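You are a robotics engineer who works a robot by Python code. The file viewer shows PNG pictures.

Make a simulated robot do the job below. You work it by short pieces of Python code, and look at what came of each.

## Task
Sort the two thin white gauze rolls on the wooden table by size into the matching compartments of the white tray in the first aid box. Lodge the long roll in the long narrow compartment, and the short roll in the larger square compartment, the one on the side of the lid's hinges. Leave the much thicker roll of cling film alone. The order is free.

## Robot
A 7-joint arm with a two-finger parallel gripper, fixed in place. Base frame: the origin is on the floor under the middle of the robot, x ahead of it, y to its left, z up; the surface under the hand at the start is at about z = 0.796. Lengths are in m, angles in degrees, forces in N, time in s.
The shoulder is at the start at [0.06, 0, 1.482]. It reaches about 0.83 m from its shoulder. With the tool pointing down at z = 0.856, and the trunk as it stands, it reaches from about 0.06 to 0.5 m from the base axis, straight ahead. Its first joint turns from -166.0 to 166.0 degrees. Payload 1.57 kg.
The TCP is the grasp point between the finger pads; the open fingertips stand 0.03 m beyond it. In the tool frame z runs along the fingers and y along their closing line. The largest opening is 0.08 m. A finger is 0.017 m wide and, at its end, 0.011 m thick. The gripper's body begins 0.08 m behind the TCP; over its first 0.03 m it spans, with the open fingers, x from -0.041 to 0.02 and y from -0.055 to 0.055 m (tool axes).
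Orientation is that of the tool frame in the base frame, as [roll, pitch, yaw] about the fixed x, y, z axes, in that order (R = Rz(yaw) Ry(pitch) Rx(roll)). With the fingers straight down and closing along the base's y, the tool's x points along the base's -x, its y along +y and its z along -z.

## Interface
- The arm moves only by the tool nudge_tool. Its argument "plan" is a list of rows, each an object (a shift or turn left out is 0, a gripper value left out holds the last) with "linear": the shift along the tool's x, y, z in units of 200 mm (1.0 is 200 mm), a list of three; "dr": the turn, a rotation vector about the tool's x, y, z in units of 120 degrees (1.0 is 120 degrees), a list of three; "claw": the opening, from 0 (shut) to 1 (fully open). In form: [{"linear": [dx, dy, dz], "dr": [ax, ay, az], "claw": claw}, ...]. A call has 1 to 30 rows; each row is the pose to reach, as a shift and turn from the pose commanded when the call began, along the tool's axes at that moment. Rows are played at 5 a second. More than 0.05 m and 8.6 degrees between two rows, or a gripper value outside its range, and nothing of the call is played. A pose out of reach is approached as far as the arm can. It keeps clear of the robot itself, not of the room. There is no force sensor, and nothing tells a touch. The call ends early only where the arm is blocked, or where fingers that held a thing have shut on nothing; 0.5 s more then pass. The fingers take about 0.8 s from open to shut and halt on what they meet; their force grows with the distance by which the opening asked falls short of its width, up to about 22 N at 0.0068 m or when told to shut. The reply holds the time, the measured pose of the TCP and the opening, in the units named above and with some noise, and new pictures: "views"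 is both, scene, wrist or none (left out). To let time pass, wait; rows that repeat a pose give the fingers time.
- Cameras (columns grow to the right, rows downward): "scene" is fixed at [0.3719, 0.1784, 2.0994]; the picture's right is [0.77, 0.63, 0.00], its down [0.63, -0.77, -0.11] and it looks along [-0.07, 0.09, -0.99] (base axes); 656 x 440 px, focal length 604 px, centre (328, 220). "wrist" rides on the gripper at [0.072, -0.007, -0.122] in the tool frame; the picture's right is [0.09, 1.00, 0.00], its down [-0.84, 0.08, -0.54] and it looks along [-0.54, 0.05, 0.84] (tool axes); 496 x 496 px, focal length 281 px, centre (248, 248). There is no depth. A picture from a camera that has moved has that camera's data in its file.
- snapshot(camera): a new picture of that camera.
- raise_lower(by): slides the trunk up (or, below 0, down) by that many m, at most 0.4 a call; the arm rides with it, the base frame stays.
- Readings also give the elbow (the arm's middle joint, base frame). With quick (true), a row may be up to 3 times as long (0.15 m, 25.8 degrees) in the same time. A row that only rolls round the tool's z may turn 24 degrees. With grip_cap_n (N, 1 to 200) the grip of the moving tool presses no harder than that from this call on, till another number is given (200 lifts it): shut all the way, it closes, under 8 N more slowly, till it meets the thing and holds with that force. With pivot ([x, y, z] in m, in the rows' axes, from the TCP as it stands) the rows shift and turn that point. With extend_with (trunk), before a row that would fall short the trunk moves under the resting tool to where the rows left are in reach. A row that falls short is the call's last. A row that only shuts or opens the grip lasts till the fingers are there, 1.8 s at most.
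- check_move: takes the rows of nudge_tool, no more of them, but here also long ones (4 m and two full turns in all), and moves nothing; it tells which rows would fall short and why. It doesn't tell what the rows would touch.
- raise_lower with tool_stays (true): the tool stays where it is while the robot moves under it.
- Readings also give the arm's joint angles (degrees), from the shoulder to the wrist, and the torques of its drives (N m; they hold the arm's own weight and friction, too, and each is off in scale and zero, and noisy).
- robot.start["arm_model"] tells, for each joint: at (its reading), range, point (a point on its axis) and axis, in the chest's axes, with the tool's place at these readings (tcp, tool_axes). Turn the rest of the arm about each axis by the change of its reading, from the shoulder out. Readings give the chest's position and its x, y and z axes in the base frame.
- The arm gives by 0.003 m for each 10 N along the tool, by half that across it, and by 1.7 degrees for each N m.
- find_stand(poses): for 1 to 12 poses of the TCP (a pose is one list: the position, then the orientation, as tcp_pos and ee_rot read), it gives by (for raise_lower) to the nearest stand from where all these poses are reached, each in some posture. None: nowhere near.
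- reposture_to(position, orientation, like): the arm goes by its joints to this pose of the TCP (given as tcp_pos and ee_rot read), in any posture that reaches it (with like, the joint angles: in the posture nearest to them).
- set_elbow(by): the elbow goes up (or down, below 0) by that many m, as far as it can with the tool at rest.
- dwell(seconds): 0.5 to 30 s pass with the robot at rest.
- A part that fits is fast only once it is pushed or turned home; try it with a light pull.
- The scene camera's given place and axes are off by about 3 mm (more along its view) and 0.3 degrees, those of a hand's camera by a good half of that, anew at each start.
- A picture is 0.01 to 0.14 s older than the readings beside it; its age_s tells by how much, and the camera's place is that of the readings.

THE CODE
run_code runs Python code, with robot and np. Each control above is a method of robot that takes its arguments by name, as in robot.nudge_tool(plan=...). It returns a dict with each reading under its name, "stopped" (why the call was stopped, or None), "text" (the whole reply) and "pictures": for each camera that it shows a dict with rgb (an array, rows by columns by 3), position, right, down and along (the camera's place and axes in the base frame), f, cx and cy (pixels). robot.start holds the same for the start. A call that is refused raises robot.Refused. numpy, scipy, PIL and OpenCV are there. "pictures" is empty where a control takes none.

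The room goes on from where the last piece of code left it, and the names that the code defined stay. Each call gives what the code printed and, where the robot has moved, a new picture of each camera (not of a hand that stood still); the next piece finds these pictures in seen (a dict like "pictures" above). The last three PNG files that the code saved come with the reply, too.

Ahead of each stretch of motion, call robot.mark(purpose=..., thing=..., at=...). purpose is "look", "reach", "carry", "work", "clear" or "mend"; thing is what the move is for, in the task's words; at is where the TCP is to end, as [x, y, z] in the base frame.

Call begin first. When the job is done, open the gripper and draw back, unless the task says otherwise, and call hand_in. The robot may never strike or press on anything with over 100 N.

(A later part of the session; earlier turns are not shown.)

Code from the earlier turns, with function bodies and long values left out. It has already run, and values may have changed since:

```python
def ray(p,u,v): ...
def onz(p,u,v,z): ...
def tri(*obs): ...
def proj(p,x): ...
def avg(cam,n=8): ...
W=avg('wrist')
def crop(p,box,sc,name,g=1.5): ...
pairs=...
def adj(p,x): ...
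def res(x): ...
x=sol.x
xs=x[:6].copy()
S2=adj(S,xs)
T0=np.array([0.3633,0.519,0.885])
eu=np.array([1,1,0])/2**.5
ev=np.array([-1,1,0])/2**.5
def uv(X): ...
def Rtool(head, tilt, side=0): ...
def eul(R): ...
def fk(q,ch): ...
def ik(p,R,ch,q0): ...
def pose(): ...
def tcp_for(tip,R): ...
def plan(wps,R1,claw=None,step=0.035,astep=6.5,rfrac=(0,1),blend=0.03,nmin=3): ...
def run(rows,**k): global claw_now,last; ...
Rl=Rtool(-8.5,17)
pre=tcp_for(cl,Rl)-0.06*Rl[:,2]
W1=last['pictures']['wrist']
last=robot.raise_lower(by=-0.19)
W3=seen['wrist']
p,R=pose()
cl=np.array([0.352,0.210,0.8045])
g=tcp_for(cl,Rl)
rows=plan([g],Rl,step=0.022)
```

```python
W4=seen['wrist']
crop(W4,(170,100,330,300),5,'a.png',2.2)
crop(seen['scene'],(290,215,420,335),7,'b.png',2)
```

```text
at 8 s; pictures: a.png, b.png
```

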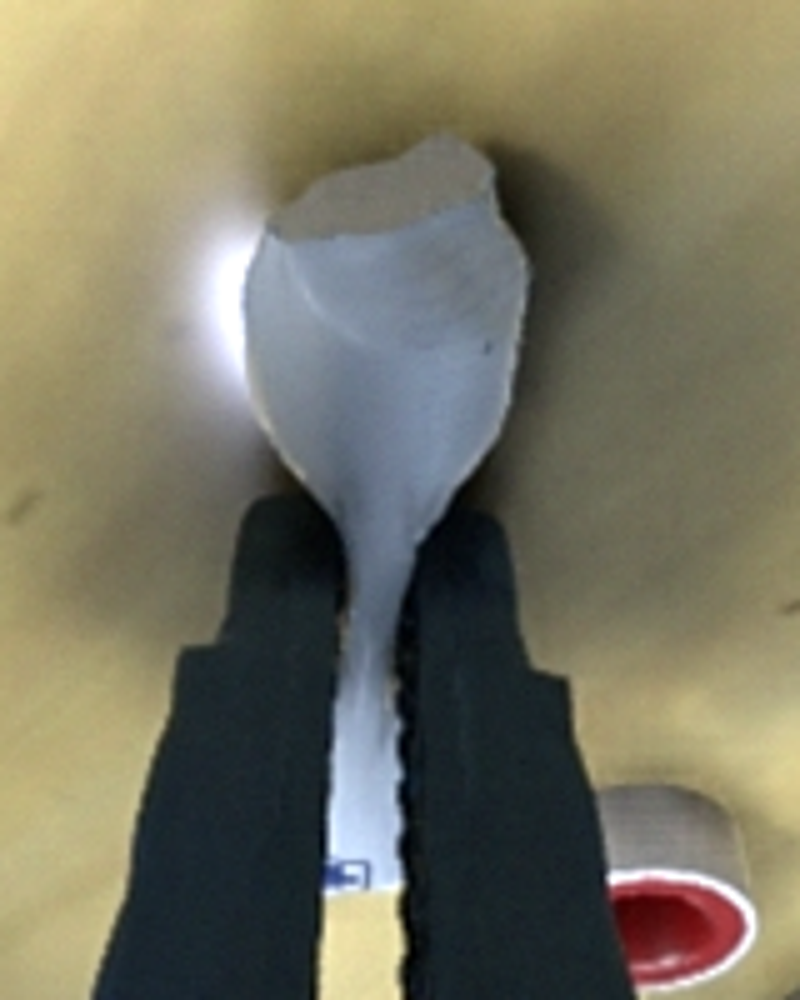

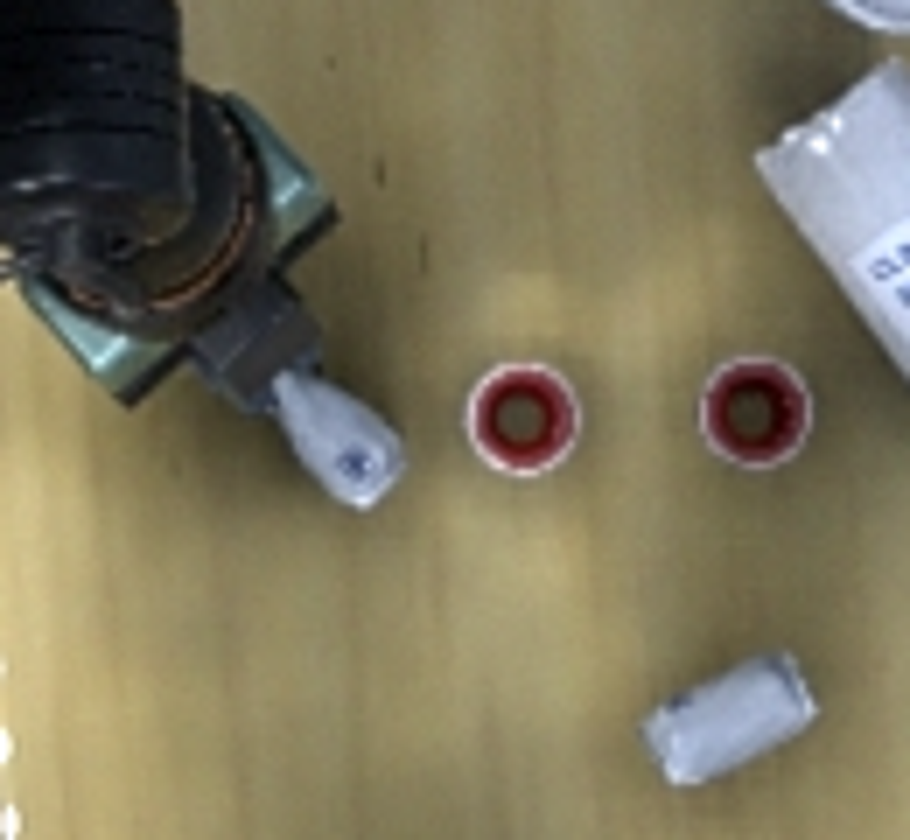

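```python
def xyz(u,v,z): 
    X=T0+u*eu+v*ev;X[2]=z;return X
Rp=Rtool(45,17)
h=tcp_for(xyz(0.002,-0.0168,0.928),Rp)
rows=plan([[0.344,0.225,0.92],[0.35,0.36,0.975],h],Rp,rfrac=(0.1,0.9),blend=0.06,step=0.04)
c=robot.check_move(plan=rows);print(c['text'])
if 'every row' in c['text']:
    robot.mark(purpose='carry',thing='long gauze roll',at=[float(v) for v in tcp_for(xyz(0.004,-0.0168,0.889),Rp)])
    run(rows)
```

```text
every row is in reach
13 None clock: 12.1
tcp_pos: [0.3686, 0.5042, 0.9548]
ee_rot: [-179.9, 16.6, -134.5]
grip_width: 0.0054
joint angles: [-64.5, 45.5, 8.2, 63.5, -9.4, -92.3, 10.8]
joint torques: [-0.66, 11.65, 0.14, 6.15, 0.1, 0.27, -0.04]
elbow: [0.1661, 0.2109, 1.1014]
joints allow a turn about the tool's z of: [180.0, -200.0]
trunk travel left (down, up): [-0.667, 0.323]
chest position: [-0.0003, 0.0011, 1.293]
chest axes: [[1.0, 0.0, 0.0], [0.0, 1.0, -0.0001], [0.0, 0.0001, 1.0]]
at 12 s; pictures: scene, wrist
```

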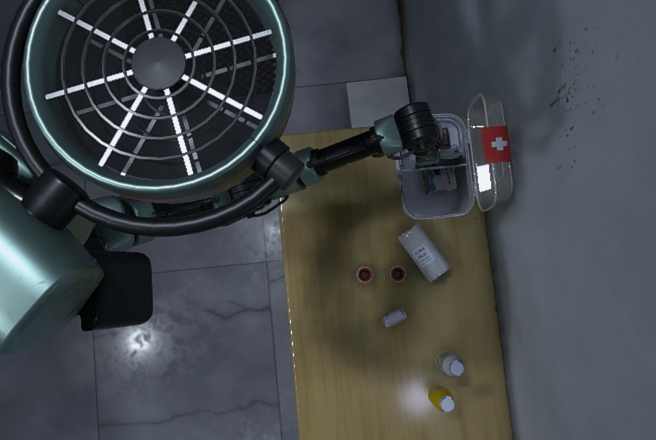

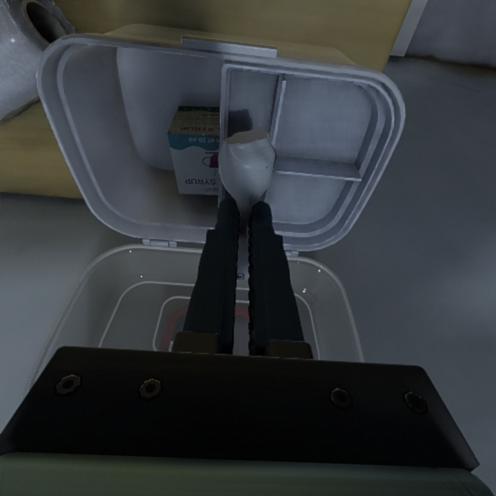

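```python
from PIL import ImageDraw
W5=seen['wrist']
im=crop(W5,(190,40,410,260),5,'a.png',2.0)
d=ImageDraw.Draw(im)
for i,(a,b,k) in enumerate(pairs[:8]):
    u,v=(proj(W5,x[12+3*i:15+3*i])-[190,40])*5;d.ellipse([u-4,v-4,u+4,v+4],fill='red');d.text((u+6,v),k,fill='yellow')
im.save('b.png')
crop(W,(360,40,496,215),6,'c.png',1.6)
```

```text
at 12 s; pictures: a.png, b.png, c.png
```

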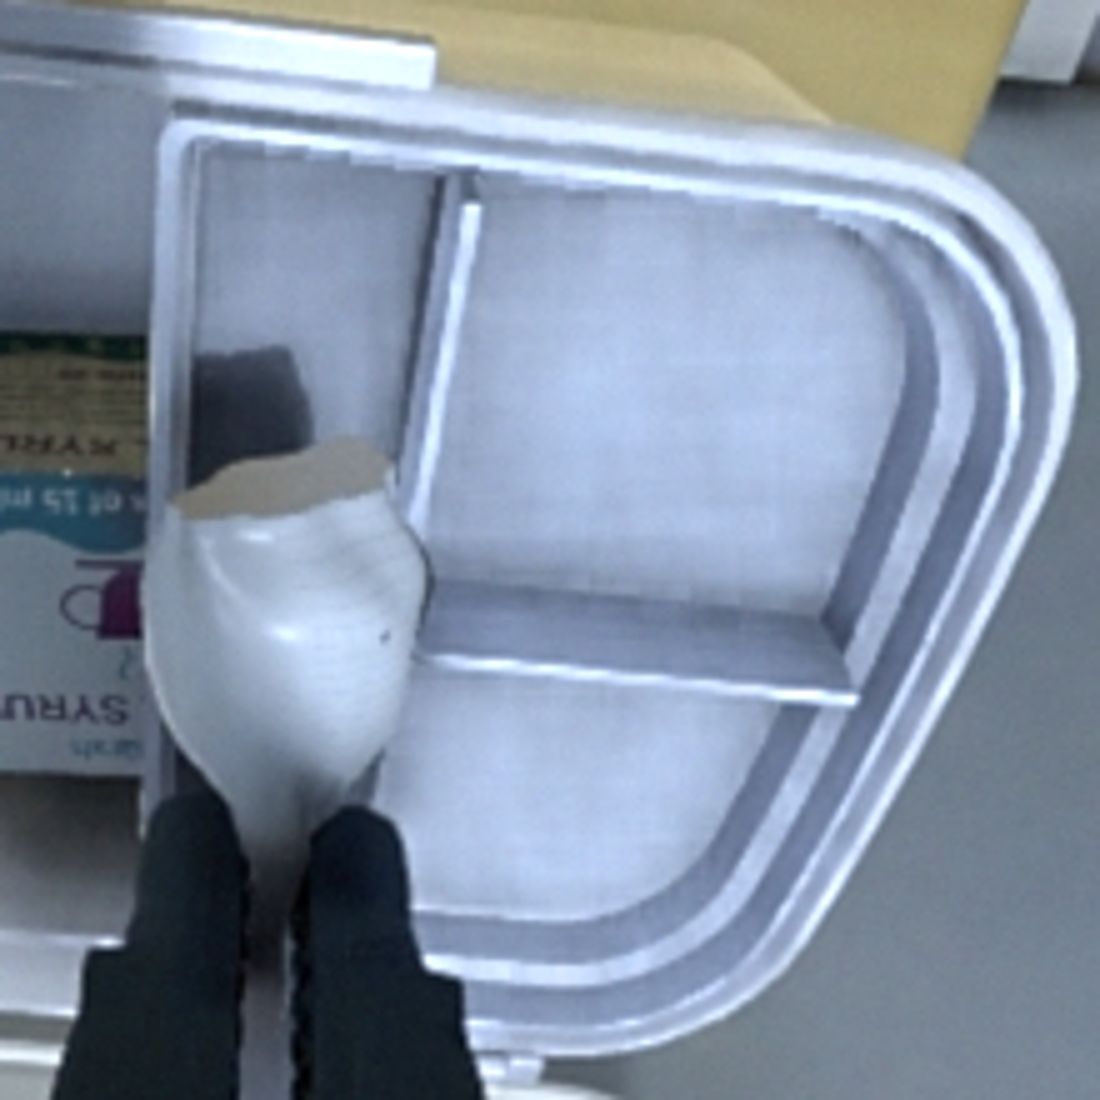

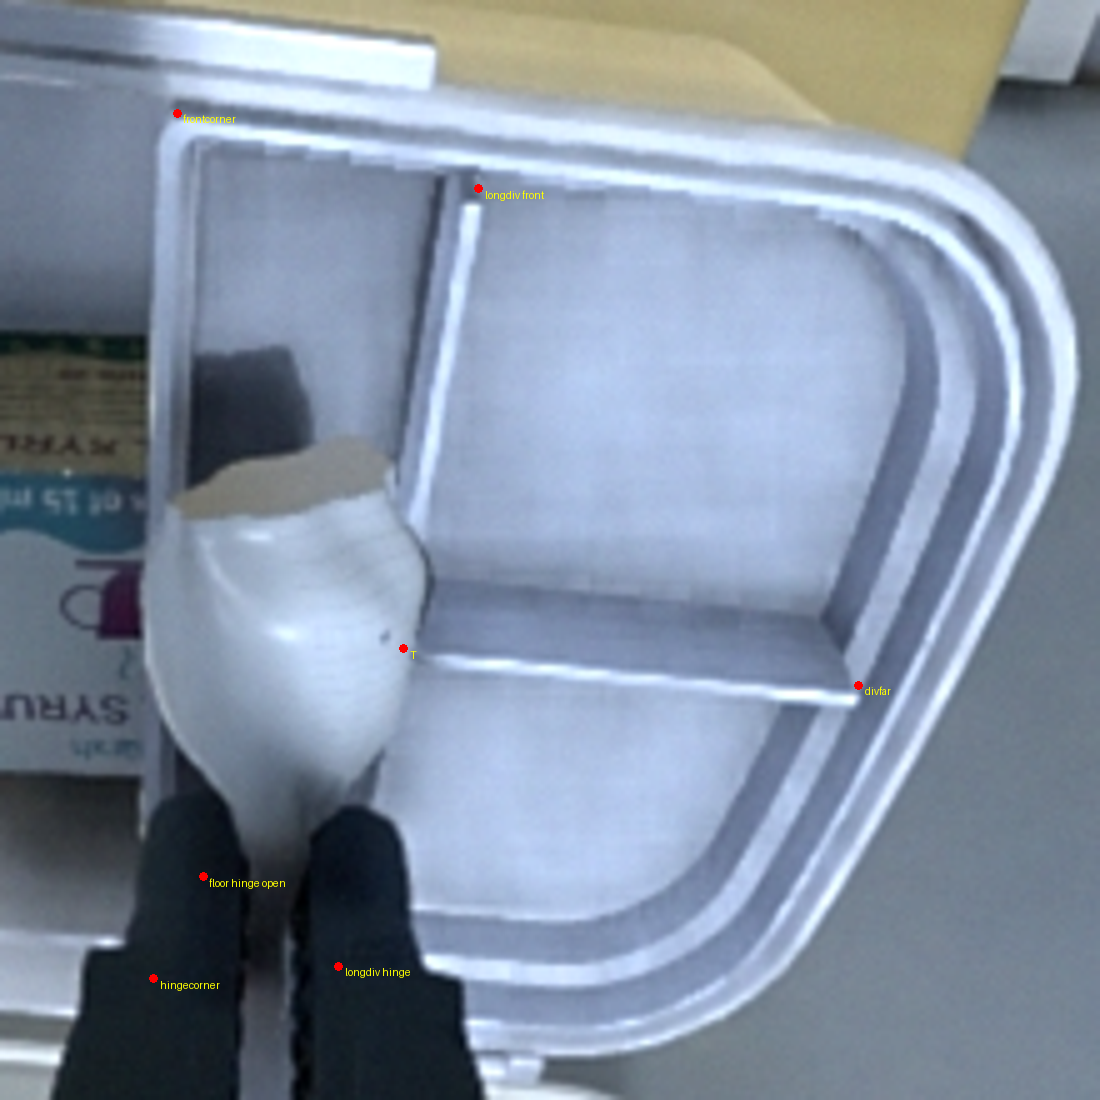

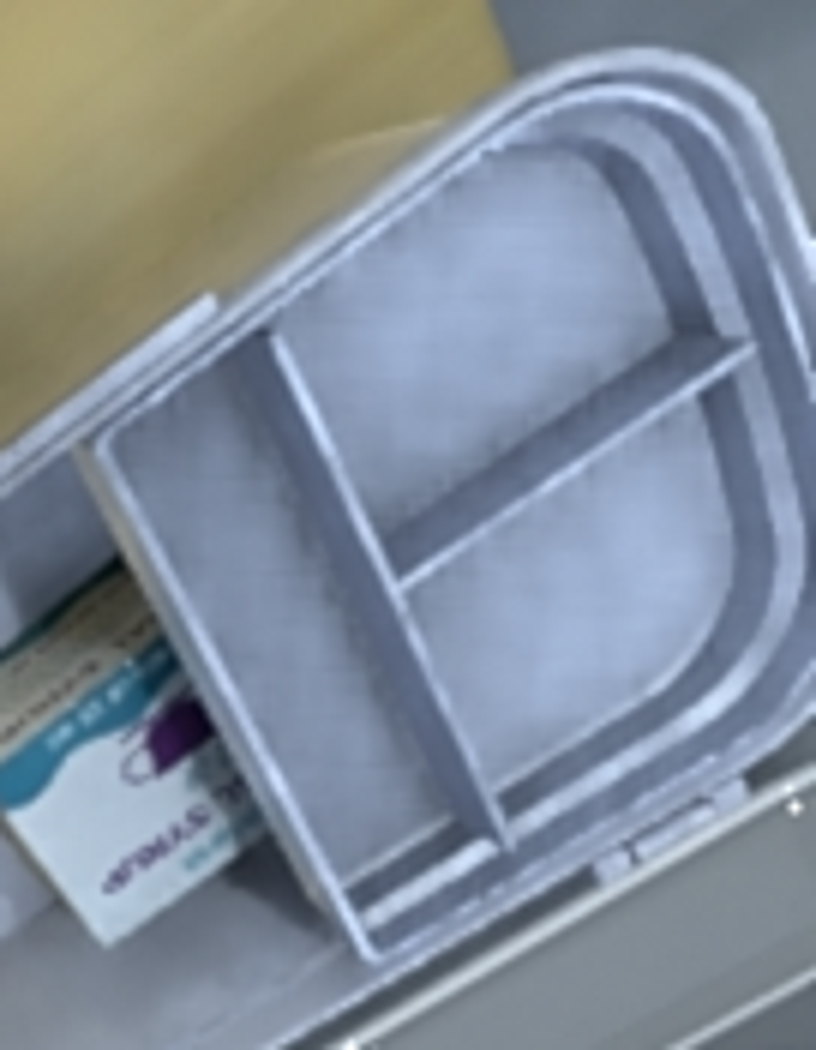

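```python
f5=lambda a:(190+a[0]/5,40+a[1]/5); f0=lambda a:(360+a[0]/6,40+a[1]/6)
for k,a,b in [('frontcorner',(175,130),(104,441)),('longdiv front',(471,204),(277,336)),('divfar',(858,700),(750,346)),('divfar floor',(821,615),(673,333)),('latch',(434,47),(212,294))]:
    X,e=tri((W5,*f5(a)),(W,*f0(b)));print(k,uv(X),e[0])
for k,a,z in [('outer wall',(170,170),.887),('outer wall',(160,450),.887),('outer wall',(150,790),.887),('div',(468,220),.882),('div',(420,510),.882),('floor L',(197,300),.861),('floor R',(422,300),.861),('floor hinge',(470,913),.861),('floor far',(770,730),.861),('floor corner',(680,880),.861),('div mid',(450,661),.882),('div mid floor',(450,582),.861)]:
    print(k,uv(onz(W5,*f5(a),z)))
p,R=pose();tip=p+0.03*R[:,2];print('tip',uv(tip))
for k,a,z in [('roll L',(143,600),tip[2]+.006),('roll R',(430,580),tip[2]+.006),('roll end',(285,485),tip[2]+.006),('fL',(155,820),tip[2]),('fR',(403,835),tip[2])]:print(k,uv(onz(W5,*f5(a),z)))
crop(seen['scene'],(385,95,515,225),7,'b.png',2)
```

```text
frontcorner [-0.0603 -0.0331  0.8859] 0.00045072540461776103
longdiv front [-0.0558 -0.0011  0.8843] 0.00032219844572948484
divfar [-0.0057  0.0589  0.8952] 0.0006697926531375378
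divfar floor [-0.0085  0.0565  0.8797] 0.0005125904342434407
latch [-0.0697 -0.0075  0.8847] 0.0003595565291134683
outer wall [-0.0564 -0.0335  0.887 ]
outer wall [-0.0258 -0.0339  0.887 ]
outer wall [ 0.0273 -0.0343  0.887 ]
div [-0.0531 -0.0009  0.882 ]
div [-0.0188 -0.0007  0.882 ]
floor L [-0.0331 -0.0315  0.861 ]
floor R [-0.0361 -0.0025  0.861 ]
floor hinge [0.0717 0.0244 0.861 ]
floor far [0.0246 0.0654 0.861 ]
floor corner [0.0589 0.0608 0.861 ]
div mid [0.0033 0.0072 0.882 ]
div mid floor [0.0036 0.0083 0.861 ]
tip [ 0.0019 -0.0142  0.9261]
roll L [-0.0337 -0.0318  0.9321]
roll R [-0.0388 -0.0047  0.9321]
roll end [-0.0468 -0.0192  0.9321]
fL [-0.0009 -0.0306  0.9261]
fR [-0.0019 -0.0014  0.9261]
at 12 s; pictures: b.png
```

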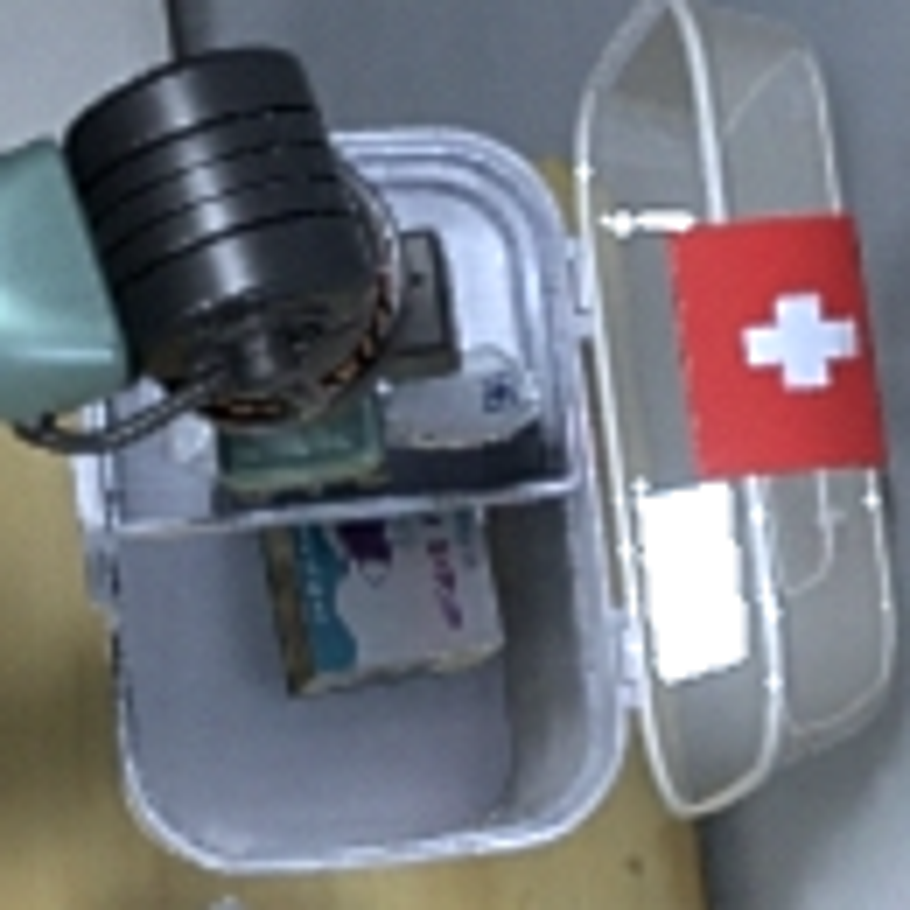

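```python
Sx=adj(seen['scene'],xs)
crop(Sx,(425,135,475,175),18,'a.png',1.8)
for k,a,z in [('far top',(490,348),.932),('far bot',(497,441),.932),('far end',(540,398),.932),('logo',(500,392),.945),('wall',(400,505),.886),('wall',(560,487),.886),('wall',(150,528),.886)]:
    print(k,uv(onz(Sx,385+a[0]/7,95+a[1]/7,z)))
print(uv(onz(W5,239.5,275,0.945)), uv(tri((W5,239.5,275),(Sx,385+500/7,95+392/7))[0]))
```

```text
far top [ 0.0421 -0.0001  0.932 ]
far bot [ 0.0409 -0.0267  0.932 ]
far end [ 0.0544 -0.0157  0.932 ]
logo [ 0.0403 -0.0155  0.945 ]
wall [ 0.0214 -0.034   0.886 ]
wall [ 0.0684 -0.0333  0.886 ]
wall [-0.0519 -0.0338  0.886 ]
[ 0.0427 -0.0158  0.945 ] [ 0.0399 -0.0159  0.947 ]
at 12 s; pictures: a.png
```

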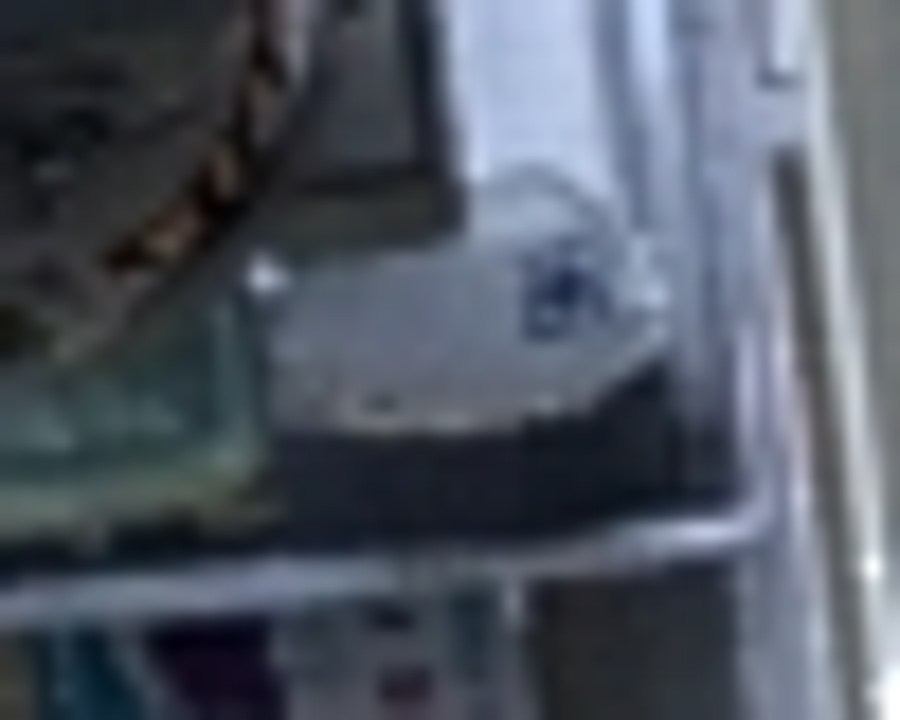

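```python
Rp=Rtool(43,17)
g=tcp_for(xyz(0.005,-0.0156,0.8905),Rp)
robot.mark(purpose='carry',thing='long gauze roll',at=[float(v) for v in g])
run(plan([g],Rp,step=0.012),views='wrist')
p,R=pose();print(uv(p+0.03*R[:,2]))
crop(last['pictures']['wrist'],(170,70,350,270),5,'a.png',2.0)
```

```text
4 None clock: 13.5
tcp_pos: [0.3715, 0.505, 0.9193]
ee_rot: [-179.9, 17.2, -136.9]
grip_width: 0.0056
joint angles: [-64.4, 44.1, 8.2, 59.0, -10.0, -86.1, 13.8]
joint torques: [-0.68, 11.81, 0.21, 6.55, 0.18, 0.14, -0.11]
elbow: [0.1634, 0.2078, 1.0996]
joints allow a turn about the tool's z of: [170.0, -200.0]
trunk travel left (down, up): [-0.667, 0.323]
chest position: [-0.0003, 0.001, 1.2931]
chest axes: [[1.0, 0.0, 0.0], [0.0, 1.0, 0.0], [0.0, 0.0, 1.0]]
[ 0.0048 -0.016   0.8906]
at 14 s; pictures: scene, wrist, a.png
```

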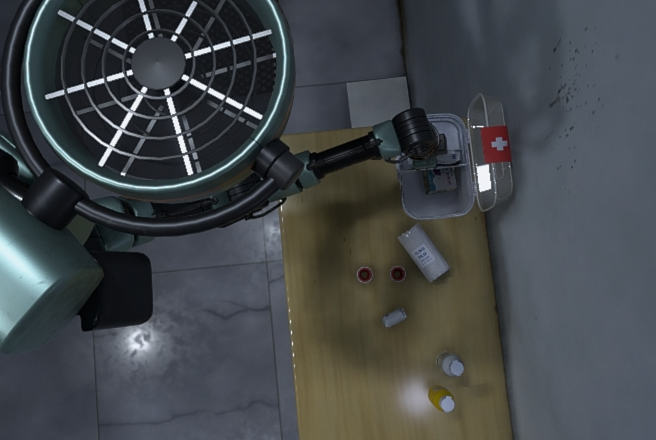

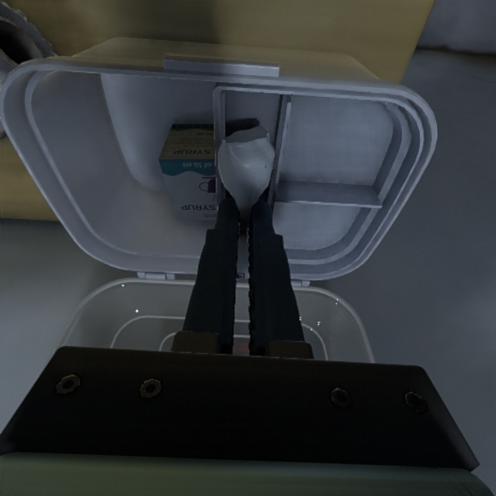

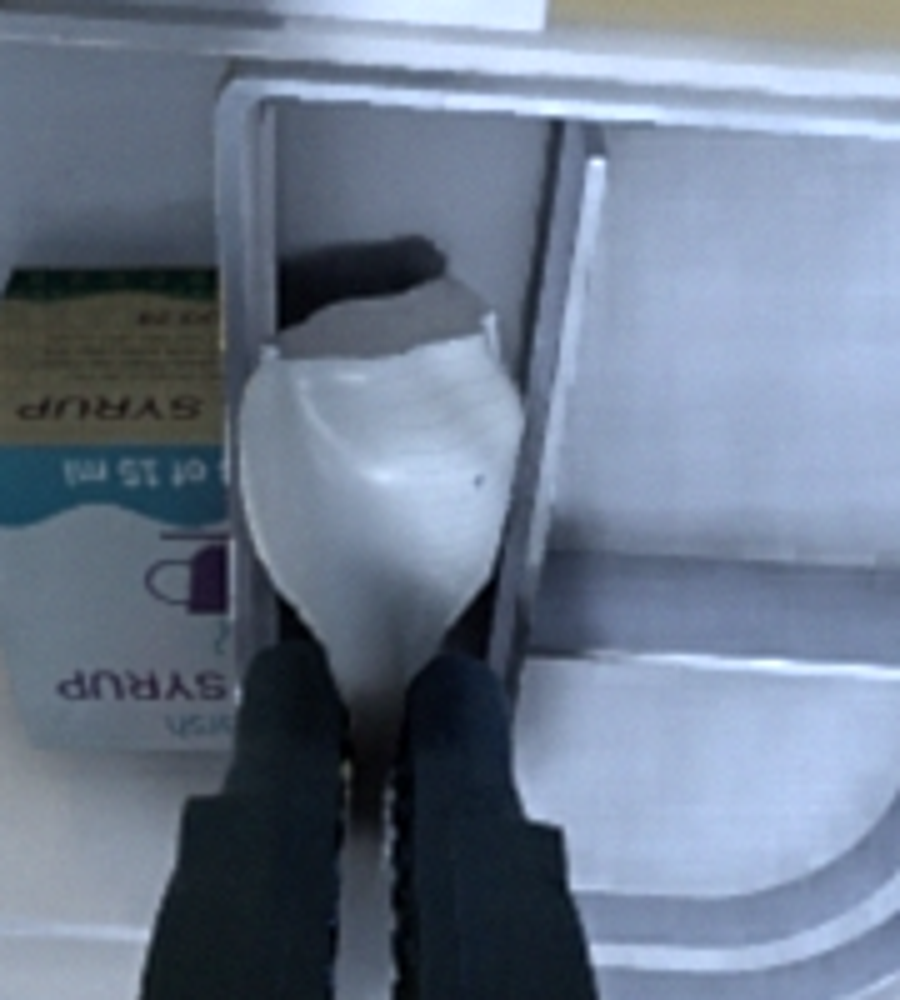

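```python
W6=last['pictures']['wrist']
robot.mark(purpose='clear',thing='long gauze roll',at=[float(v) for v in g])
rows=[{'linear':[0,0.001/0.2,0],'claw':c} for c in (0.17,0.26,0.35,0.44)]
run(rows,views='wrist')
crop(last['pictures']['wrist'],(170,70,350,270),5,'a.png',2.0)
```

```text
4 None clock: 14.5
tcp_pos: [0.3708, 0.5048, 0.919]
ee_rot: [179.9, 17.2, -137.5]
grip_width: 0.0354
joint angles: [-64.6, 44.2, 8.2, 58.8, -10.2, -86.0, 14.5]
joint torques: [-0.3, 11.72, -0.48, 5.97, 0.08, 0.18, 0.01]
elbow: [0.1634, 0.2078, 1.0996]
joints allow a turn about the tool's z of: [170.0, -200.0]
trunk travel left (down, up): [-0.667, 0.323]
chest position: [-0.0003, 0.001, 1.2931]
chest axes: [[1.0, 0.0, 0.0], [0.0, 1.0, 0.0], [0.0, 0.0, 1.0]]
at 15 s; pictures: scene, wrist, a.png
```

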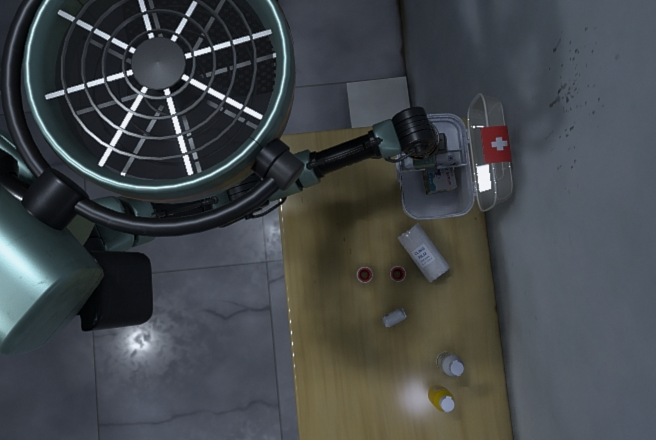

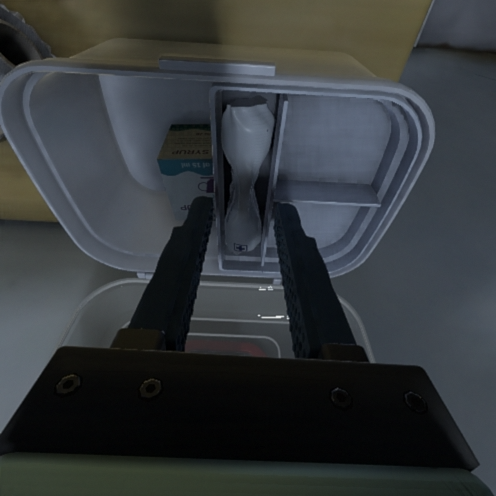

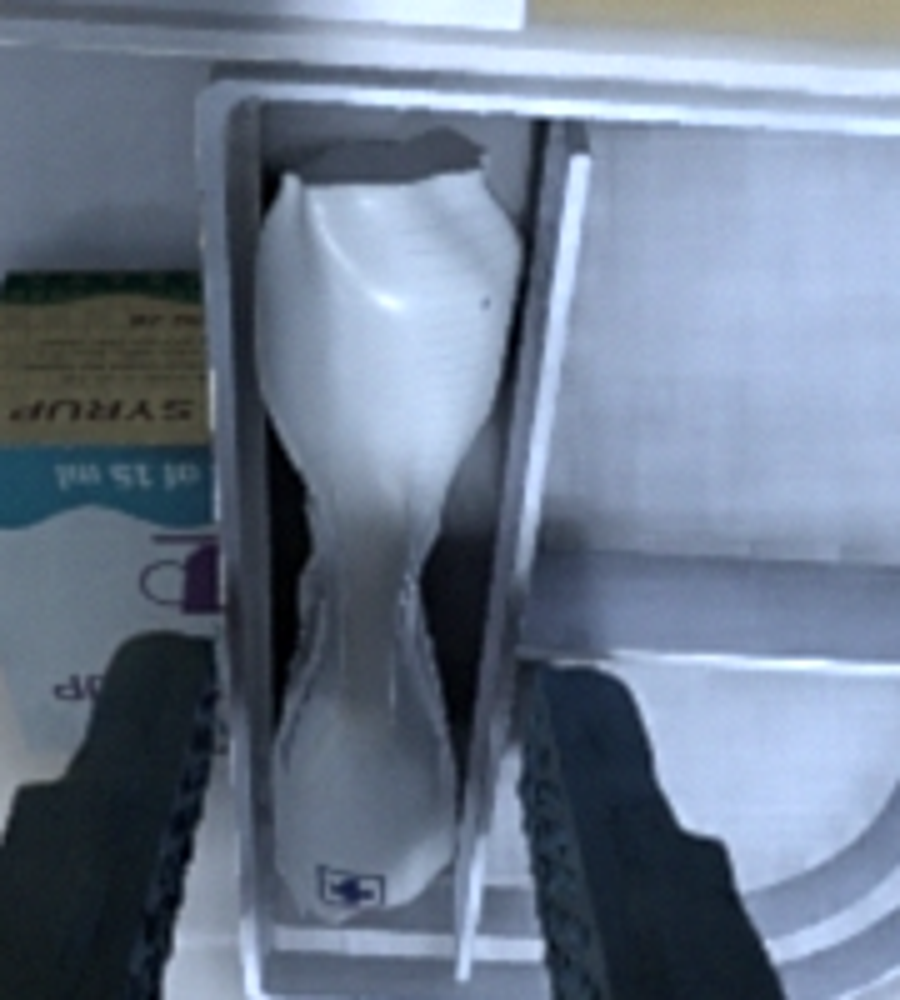

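```python
W7=seen['wrist'];Sx=adj(seen['scene'],xs)
crop(Sx,(425,135,475,175),18,'a.png',1.8)
for z in (.884,.887,.89,.895):
    X=onz(W7,170+351/5,70+887/5,z);print(uv(X),(proj(Sx,X)-[425,135])*18)
Rs=Rtool(66,21);cs=np.array([0.526,0.213,0.804])
pre=tcp_for(cs,Rs)-0.055*Rs[:,2]
p,R=pose()
rows=plan([p+[-0.006,-0.006,0.055],[0.46,0.30,0.965],pre],Rs,claw=0.6,rfrac=(0.15,0.85),blend=0.05,step=0.04)
print(robot.check_move(plan=rows)['text'])
```

```text
[ 0.0478 -0.0191  0.884 ] [520.1266 430.6718]
[ 0.0442 -0.019   0.887 ] [494.391  427.8308]
[ 0.0407 -0.019   0.89  ] [468.5291 424.9759]
[ 0.0347 -0.0189  0.895 ] [425.1428 420.1863]
every row is in reach
at 15 s; pictures: scene, wrist, a.png
```

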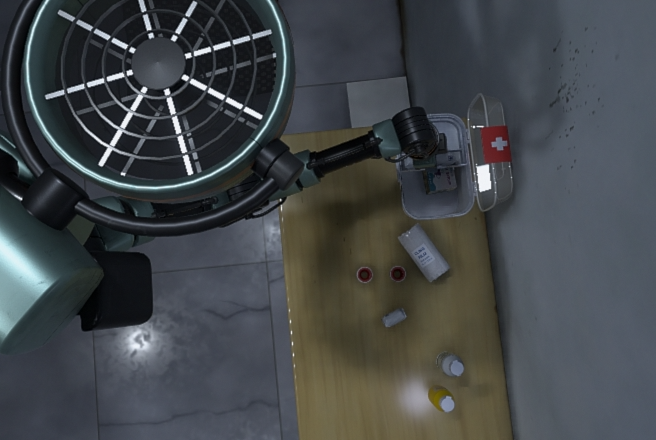

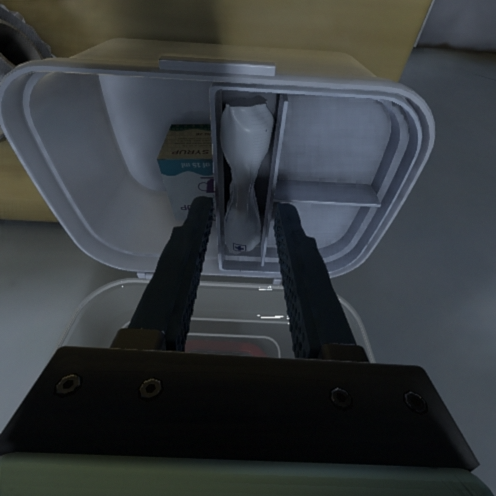

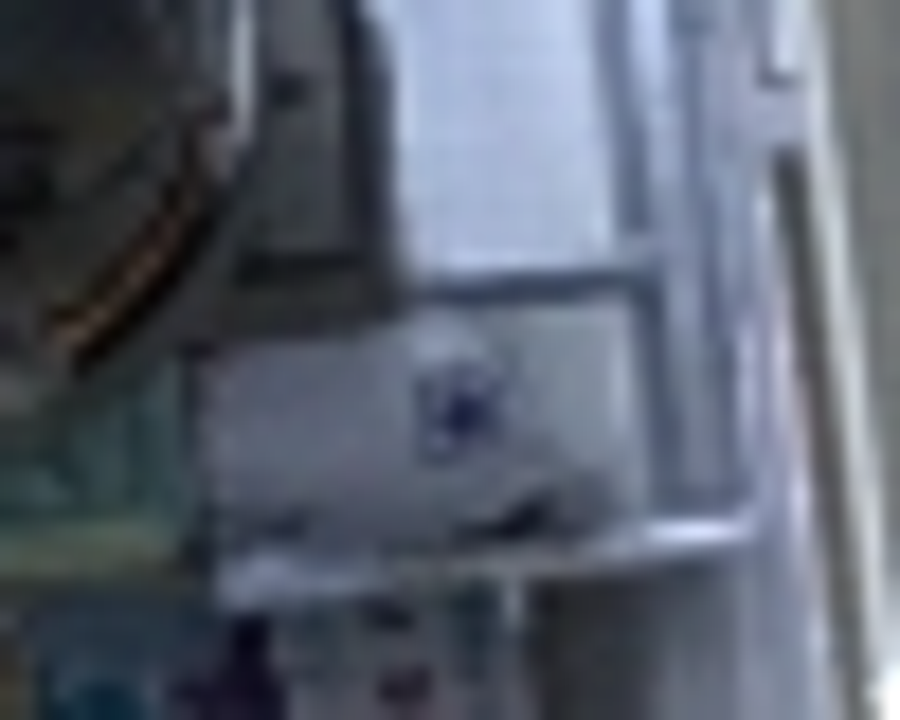

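```python
robot.mark(purpose='reach',thing='short gauze roll',at=[float(v) for v in tcp_for(cs,Rs)])
run(rows,views='both')
W8=last['pictures']['wrist']
crop(W8,(170,70,350,270),5,'a.png',2.0)
crop(last['pictures']['scene'],(385,105,485,185),10,'b.png')
```

```text
13 None clock: 17.7
tcp_pos: [0.5153, 0.1863, 0.8834]
ee_rot: [179.9, 20.9, -113.8]
grip_width: 0.0486
joint angles: [-29.1, 23.8, 19.1, 85.8, 9.6, -96.4, -53.4]
joint torques: [-0.39, 9.14, -0.16, 6.47, 0.32, 0.12, 0.0]
elbow: [0.192, 0.0607, 1.0258]
joints allow a turn about the tool's z of: [280.0, -130.0]
trunk travel left (down, up): [-0.667, 0.323]
chest position: [0.0002, 0.0005, 1.2907]
chest axes: [[1.0, 0.0, 0.0], [0.0, 1.0, 0.0], [0.0, 0.0, 1.0]]
at 18 s; pictures: scene, wrist, a.png, b.png
```

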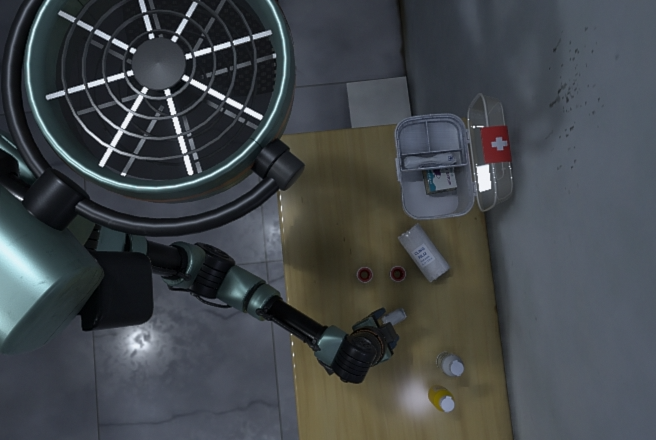

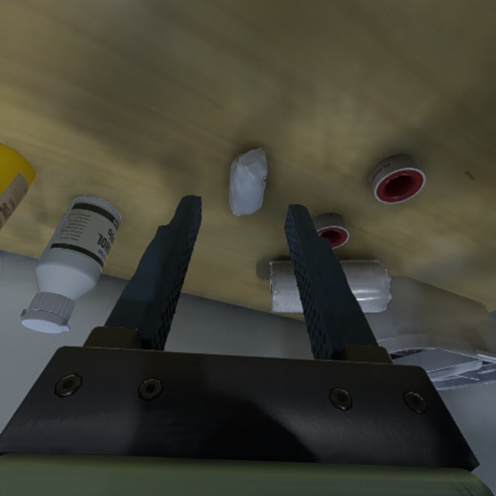

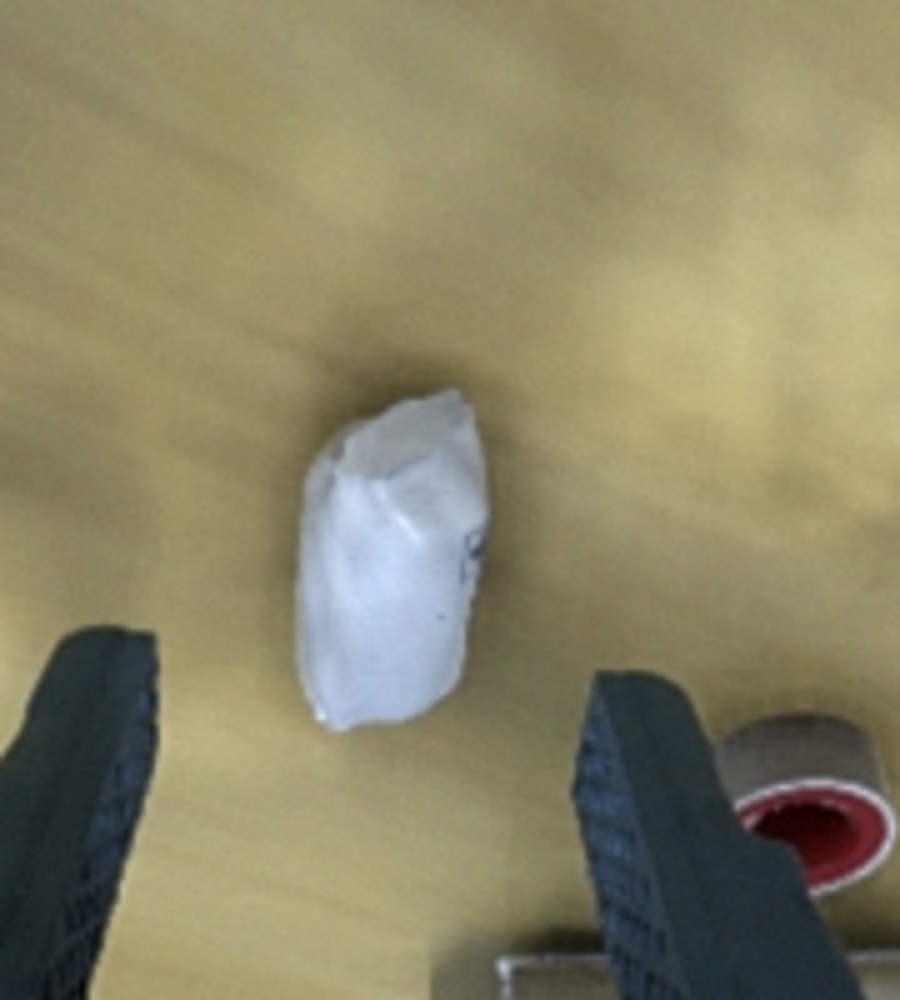

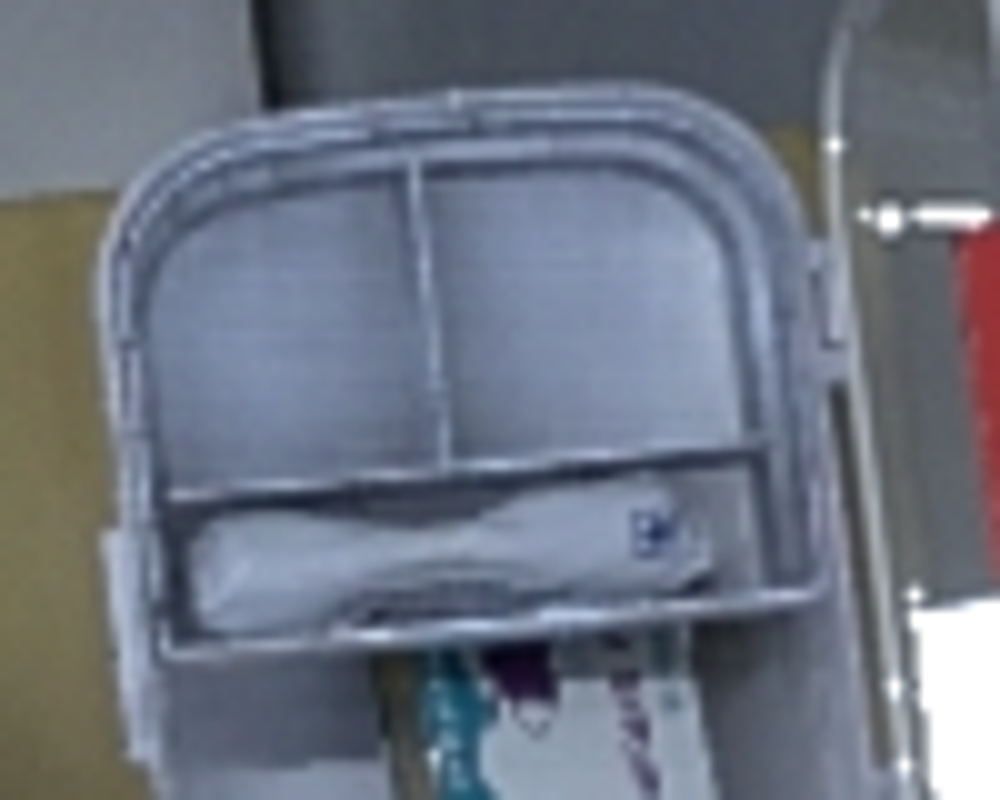

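```python
E=[onz(W8,170+a/5,70+b/5,0.809) for a,b in [(302,500),(488,510),(296,630),(467,640)]]
print(E,np.mean(E,0))
n=Rs[:,1];off=(np.mean(E,0)-cs)@n+0.0016;print(off)
cs2=cs+n*off;cs2[2]=0.8035
g=tcp_for(cs2,Rs)
robot.mark(purpose='reach',thing='short gauze roll',at=[float(v) for v in g])
rows=plan([g],Rs,step=0.022)
rows.append(dict(rows[-1],claw=0.21))
run(rows,grip_cap_n=5)
```

```text
[array([0.5358, 0.1979, 0.809 ]), array([0.5112, 0.2075, 0.809 ]), array([0.5459, 0.2207, 0.809 ]), array([0.5211, 0.2306, 0.809 ])] [0.5285 0.2141 0.809 ]
-0.00018873336841162256
5 None clock: 21.2
tcp_pos: [0.5217, 0.2027, 0.8325]
ee_rot: [-179.9, 21.2, -113.7]
grip_width: 0.0167
joint angles: [-29.5, 24.0, 18.3, 75.5, 9.6, -85.8, -54.0]
joint torques: [-0.33, 8.7, -0.13, 5.62, 0.37, 0.12, -0.08]
elbow: [0.1956, 0.0641, 1.0315]
joints allow a turn about the tool's z of: [280.0, -120.0]
trunk travel left (down, up): [-0.667, 0.323]
chest position: [0.0002, 0.0005, 1.2907]
chest axes: [[1.0, 0.0, 0.0], [0.0, 1.0, 0.0], [0.0, 0.0, 1.0]]
at 21 s; pictures: scene, wrist
```

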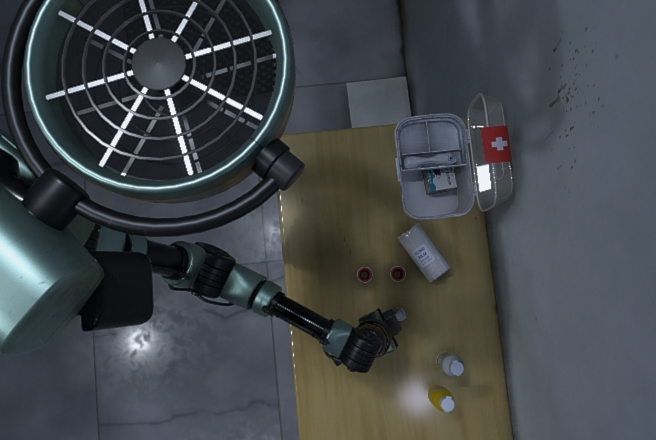

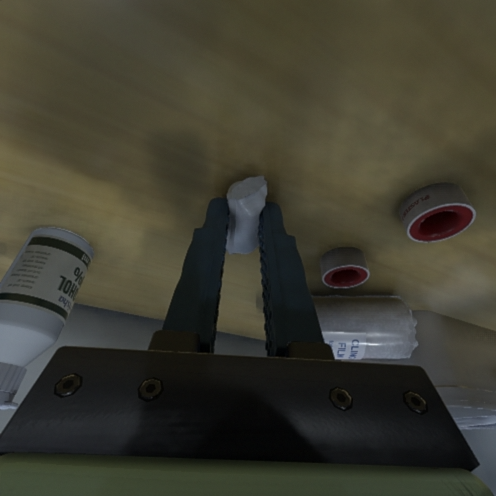

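```python
Rp=Rtool(45,21);p,R=pose()
h=tcp_for(xyz(0.029,0.031,0.918),Rp)
rows=plan([p+[-0.004,0.005,0.085],tcp_for(xyz(-0.04,-0.17,0.945),Rp),tcp_for(xyz(0.012,0.005,0.942),Rp),h],Rp,rfrac=(0.12,0.65),blend=0.05,step=0.038)
c=robot.check_move(plan=rows);print(c['text'])
if 'every row' in c['text']:
    robot.mark(purpose='carry',thing='short gauze roll',at=[float(v) for v in tcp_for(xyz(0.036,0.031,0.871),Rp)])
    run(rows,views='both')
    W9=last['pictures']['wrist'];S9=adj(last['pictures']['scene'],xs)
    crop(W9,(170,70,350,270),5,'a.png',2.0)
    crop(S9,(385,105,485,185),10,'b.png')
    p,R=pose();print(uv(p+0.03*R[:,2]))
```

```text
every row is in reach
16 None clock: 24.8
tcp_pos: [0.3554, 0.5552, 0.9429]
ee_rot: [-179.9, 20.9, -135.2]
grip_width: 0.0166
joint angles: [-67.6, 51.4, 7.2, 49.8, -11.9, -80.9, 17.0]
joint torques: [0.22, 11.71, -0.01, 6.85, 0.2, 0.16, -0.09]
elbow: [0.1621, 0.2328, 1.1272]
joints allow a turn about the tool's z of: [170.0, -210.0]
trunk travel left (down, up): [-0.667, 0.323]
chest position: [0.0002, 0.0006, 1.2912]
chest axes: [[1.0, 0.0, 0.0], [0.0, 1.0, -0.0001], [0.0, 0.0001, 1.0]]
[0.0307 0.0311 0.9149]
at 25 s; pictures: scene, wrist, a.png, b.png
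```

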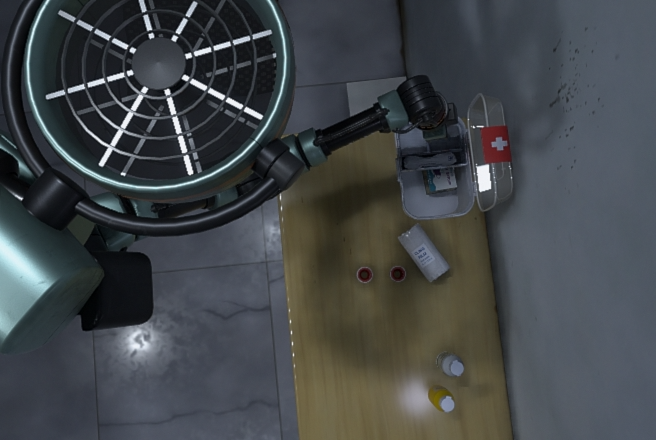

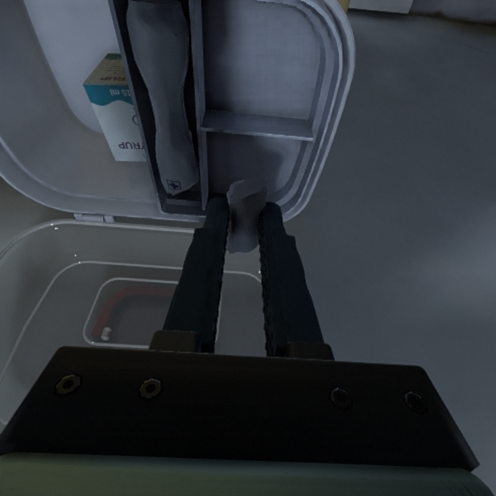

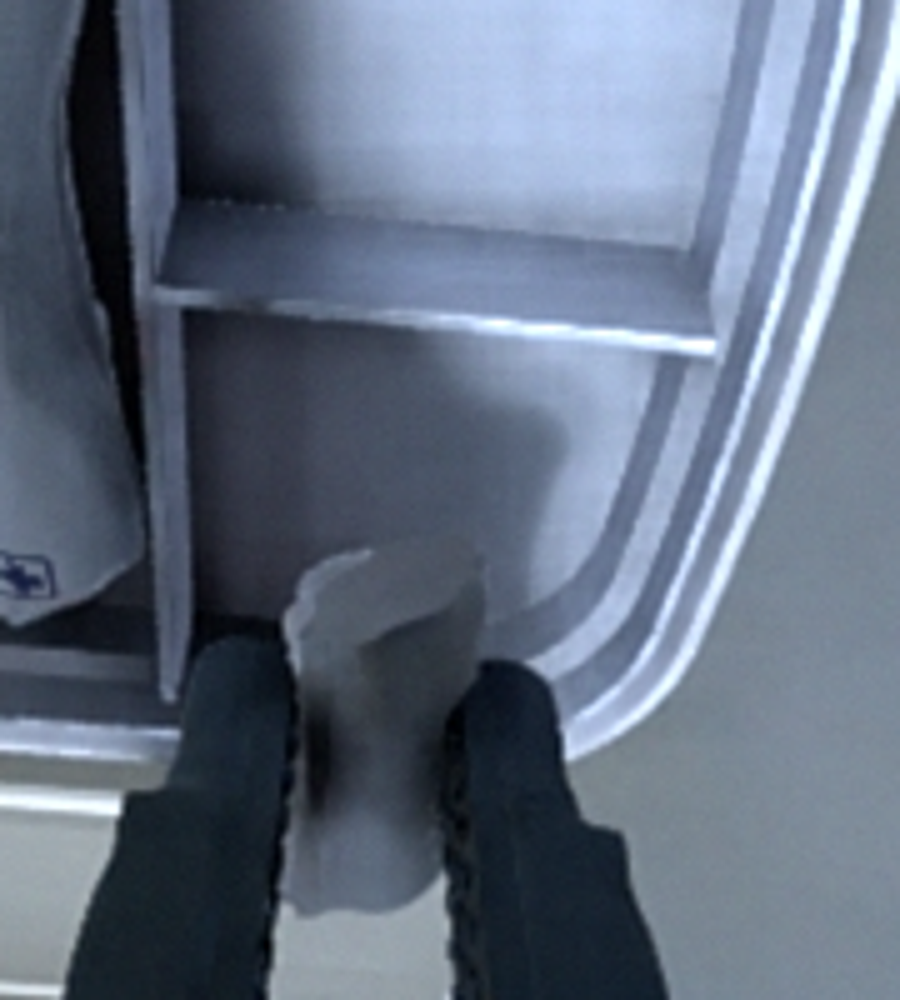

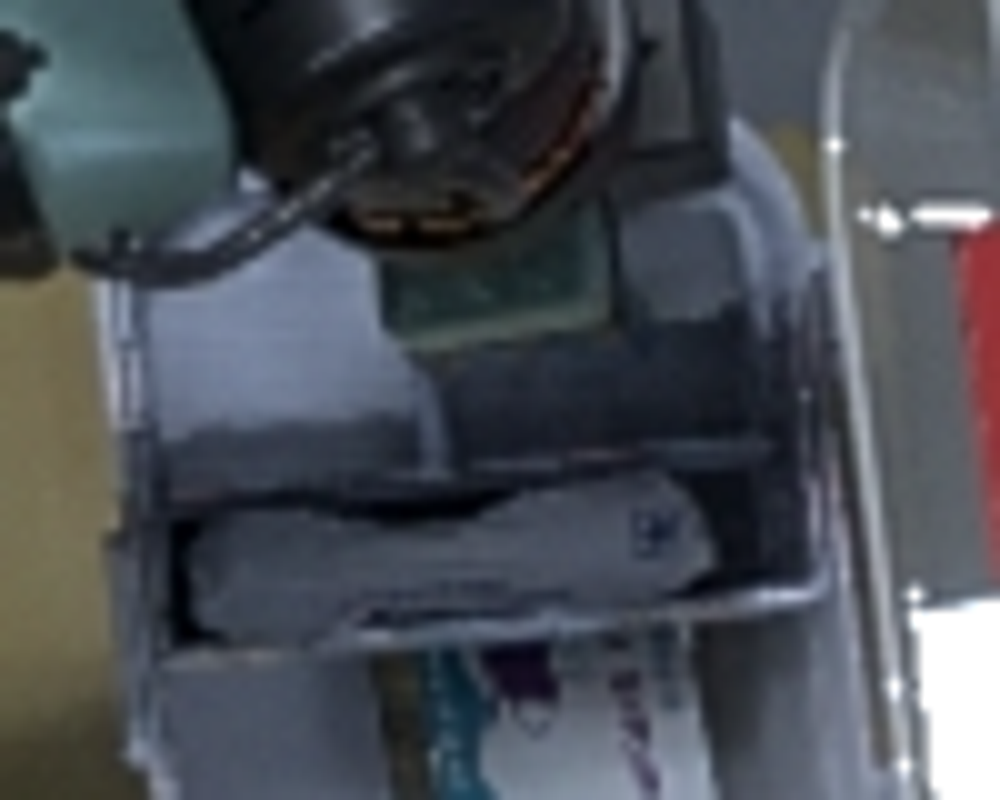

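```python
f9=lambda a:(170+a[0]/5,70+a[1]/5)
for k,obs in {'divfar':[(W9,*f9((714,348))),(W5,*f5((858,700))),(W6,381.5,206.5)],
 'divfar floor':[(W9,*f9((692,250))),(W5,*f5((821,615)))],
 'T floor':[(W9,*f9((178,203))),(W6,*f9((548,550)))],
 'T':[(W9,*f9((147,293))),(W7,*f9((510,655))),(W,*f0((399,588)))],
 'longdiv hinge':[(W9,*f9((168,697))),(W7,*f9((463,978))),(W,*f0((507,848)))],
 'logo':[(W9,*f9((20,575))),(W7,*f9((351,887)))]}.items():
    X,e=tri(*obs);print(k,uv(X),np.round(e,4))
for z in (.862,.865):
  for k,a in [('fl near L',(178,203)),('fl near R',(692,250)),('fl hinge',(230,615)),('fl R',(630,470)),('corner',(575,580))]:print(k,uv(onz(W9,*f9(a),z)))
for k,a,z in [('roll near',(385,585),.921),('roll far',(370,910),.932),('fL',(190,660),.915),('fR',(552,690),.915)]:print(k,uv(onz(W9,*f9(a),z)))
print('far end',uv(onz(S9,385+74,105+25.5,.921)),'floor',uv(onz(S2,385+73.8,105+35,.863)))
```

```text
divfar [0.0037 0.0677 0.881 ] [0.0003 0.0008 0.0011]
divfar floor [0.0059 0.0679 0.8559] [0.0001 0.0001]
T floor [-0.0025  0.0038  0.8698] [0.0014 0.0014]
T [0.0024 0.0001 0.8831] [0.0009 0.0013 0.0011]
longdiv hinge [ 0.0695 -0.0007  0.8821] [0.0011 0.0009 0.0016]
logo [ 0.0454 -0.0188  0.8855] [0.0005 0.0005]
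fl near L [0.0031 0.0019 0.862 ]
fl near R [0.0026 0.0665 0.862 ]
fl hinge [0.0709 0.0078 0.862 ]
fl R [0.0361 0.066  0.862 ]
corner [0.0573 0.062  0.862 ]
fl near L [0.0015 0.0023 0.865 ]
fl near R [0.001  0.0658 0.865 ]
fl hinge [0.0681 0.0081 0.865 ]
fl R [0.0339 0.0653 0.865 ]
corner [0.0548 0.0614 0.865 ]
roll near [0.0098 0.0303 0.921 ]
roll far [0.0525 0.0323 0.932 ]
fL [0.029  0.0088 0.915 ]
fR [0.0289 0.0515 0.915 ]
far end [0.0561 0.0302 0.921 ] floor [0.0676 0.0238 0.863 ]
at 25 s; pictures: none, as the robot has not moved
```

```python
g=tcp_for(xyz(0.036,0.033,0.8705),Rp)
robot.mark(purpose='carry',thing='short gauze roll',at=[float(v) for v in g])
run(plan([tcp_for(xyz(0.036,0.033,0.896),Rp),g],Rp,step=0.014),views='wrist')
p,R=pose();print(uv(p+0.03*R[:,2]))
crop(last['pictures']['wrist'],(160,100,340,300),5,'a.png',2.3)
```

```text
4 None clock: 26.0
tcp_pos: [0.3593, 0.5601, 0.9013]
ee_rot: [-179.9, 20.9, -135.2]
grip_width: 0.0166
joint angles: [-66.7, 53.2, 6.8, 37.8, -12.1, -71.1, 18.8]
joint torques: [0.12, 11.91, 0.1, 6.53, 0.15, 0.19, -0.11]
elbow: [0.1668, 0.2384, 1.1377]
joints allow a turn about the tool's z of: [160.0, -200.0]
trunk travel left (down, up): [-0.667, 0.323]
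chest position: [0.0002, 0.0006, 1.2912]
chest axes: [[1.0, 0.0, 0.0], [0.0, 1.0, -0.0001], [0.0, 0.0001, 1.0]]
[0.0369 0.0318 0.8733]
at 26 s; pictures: scene, wrist, a.png
```

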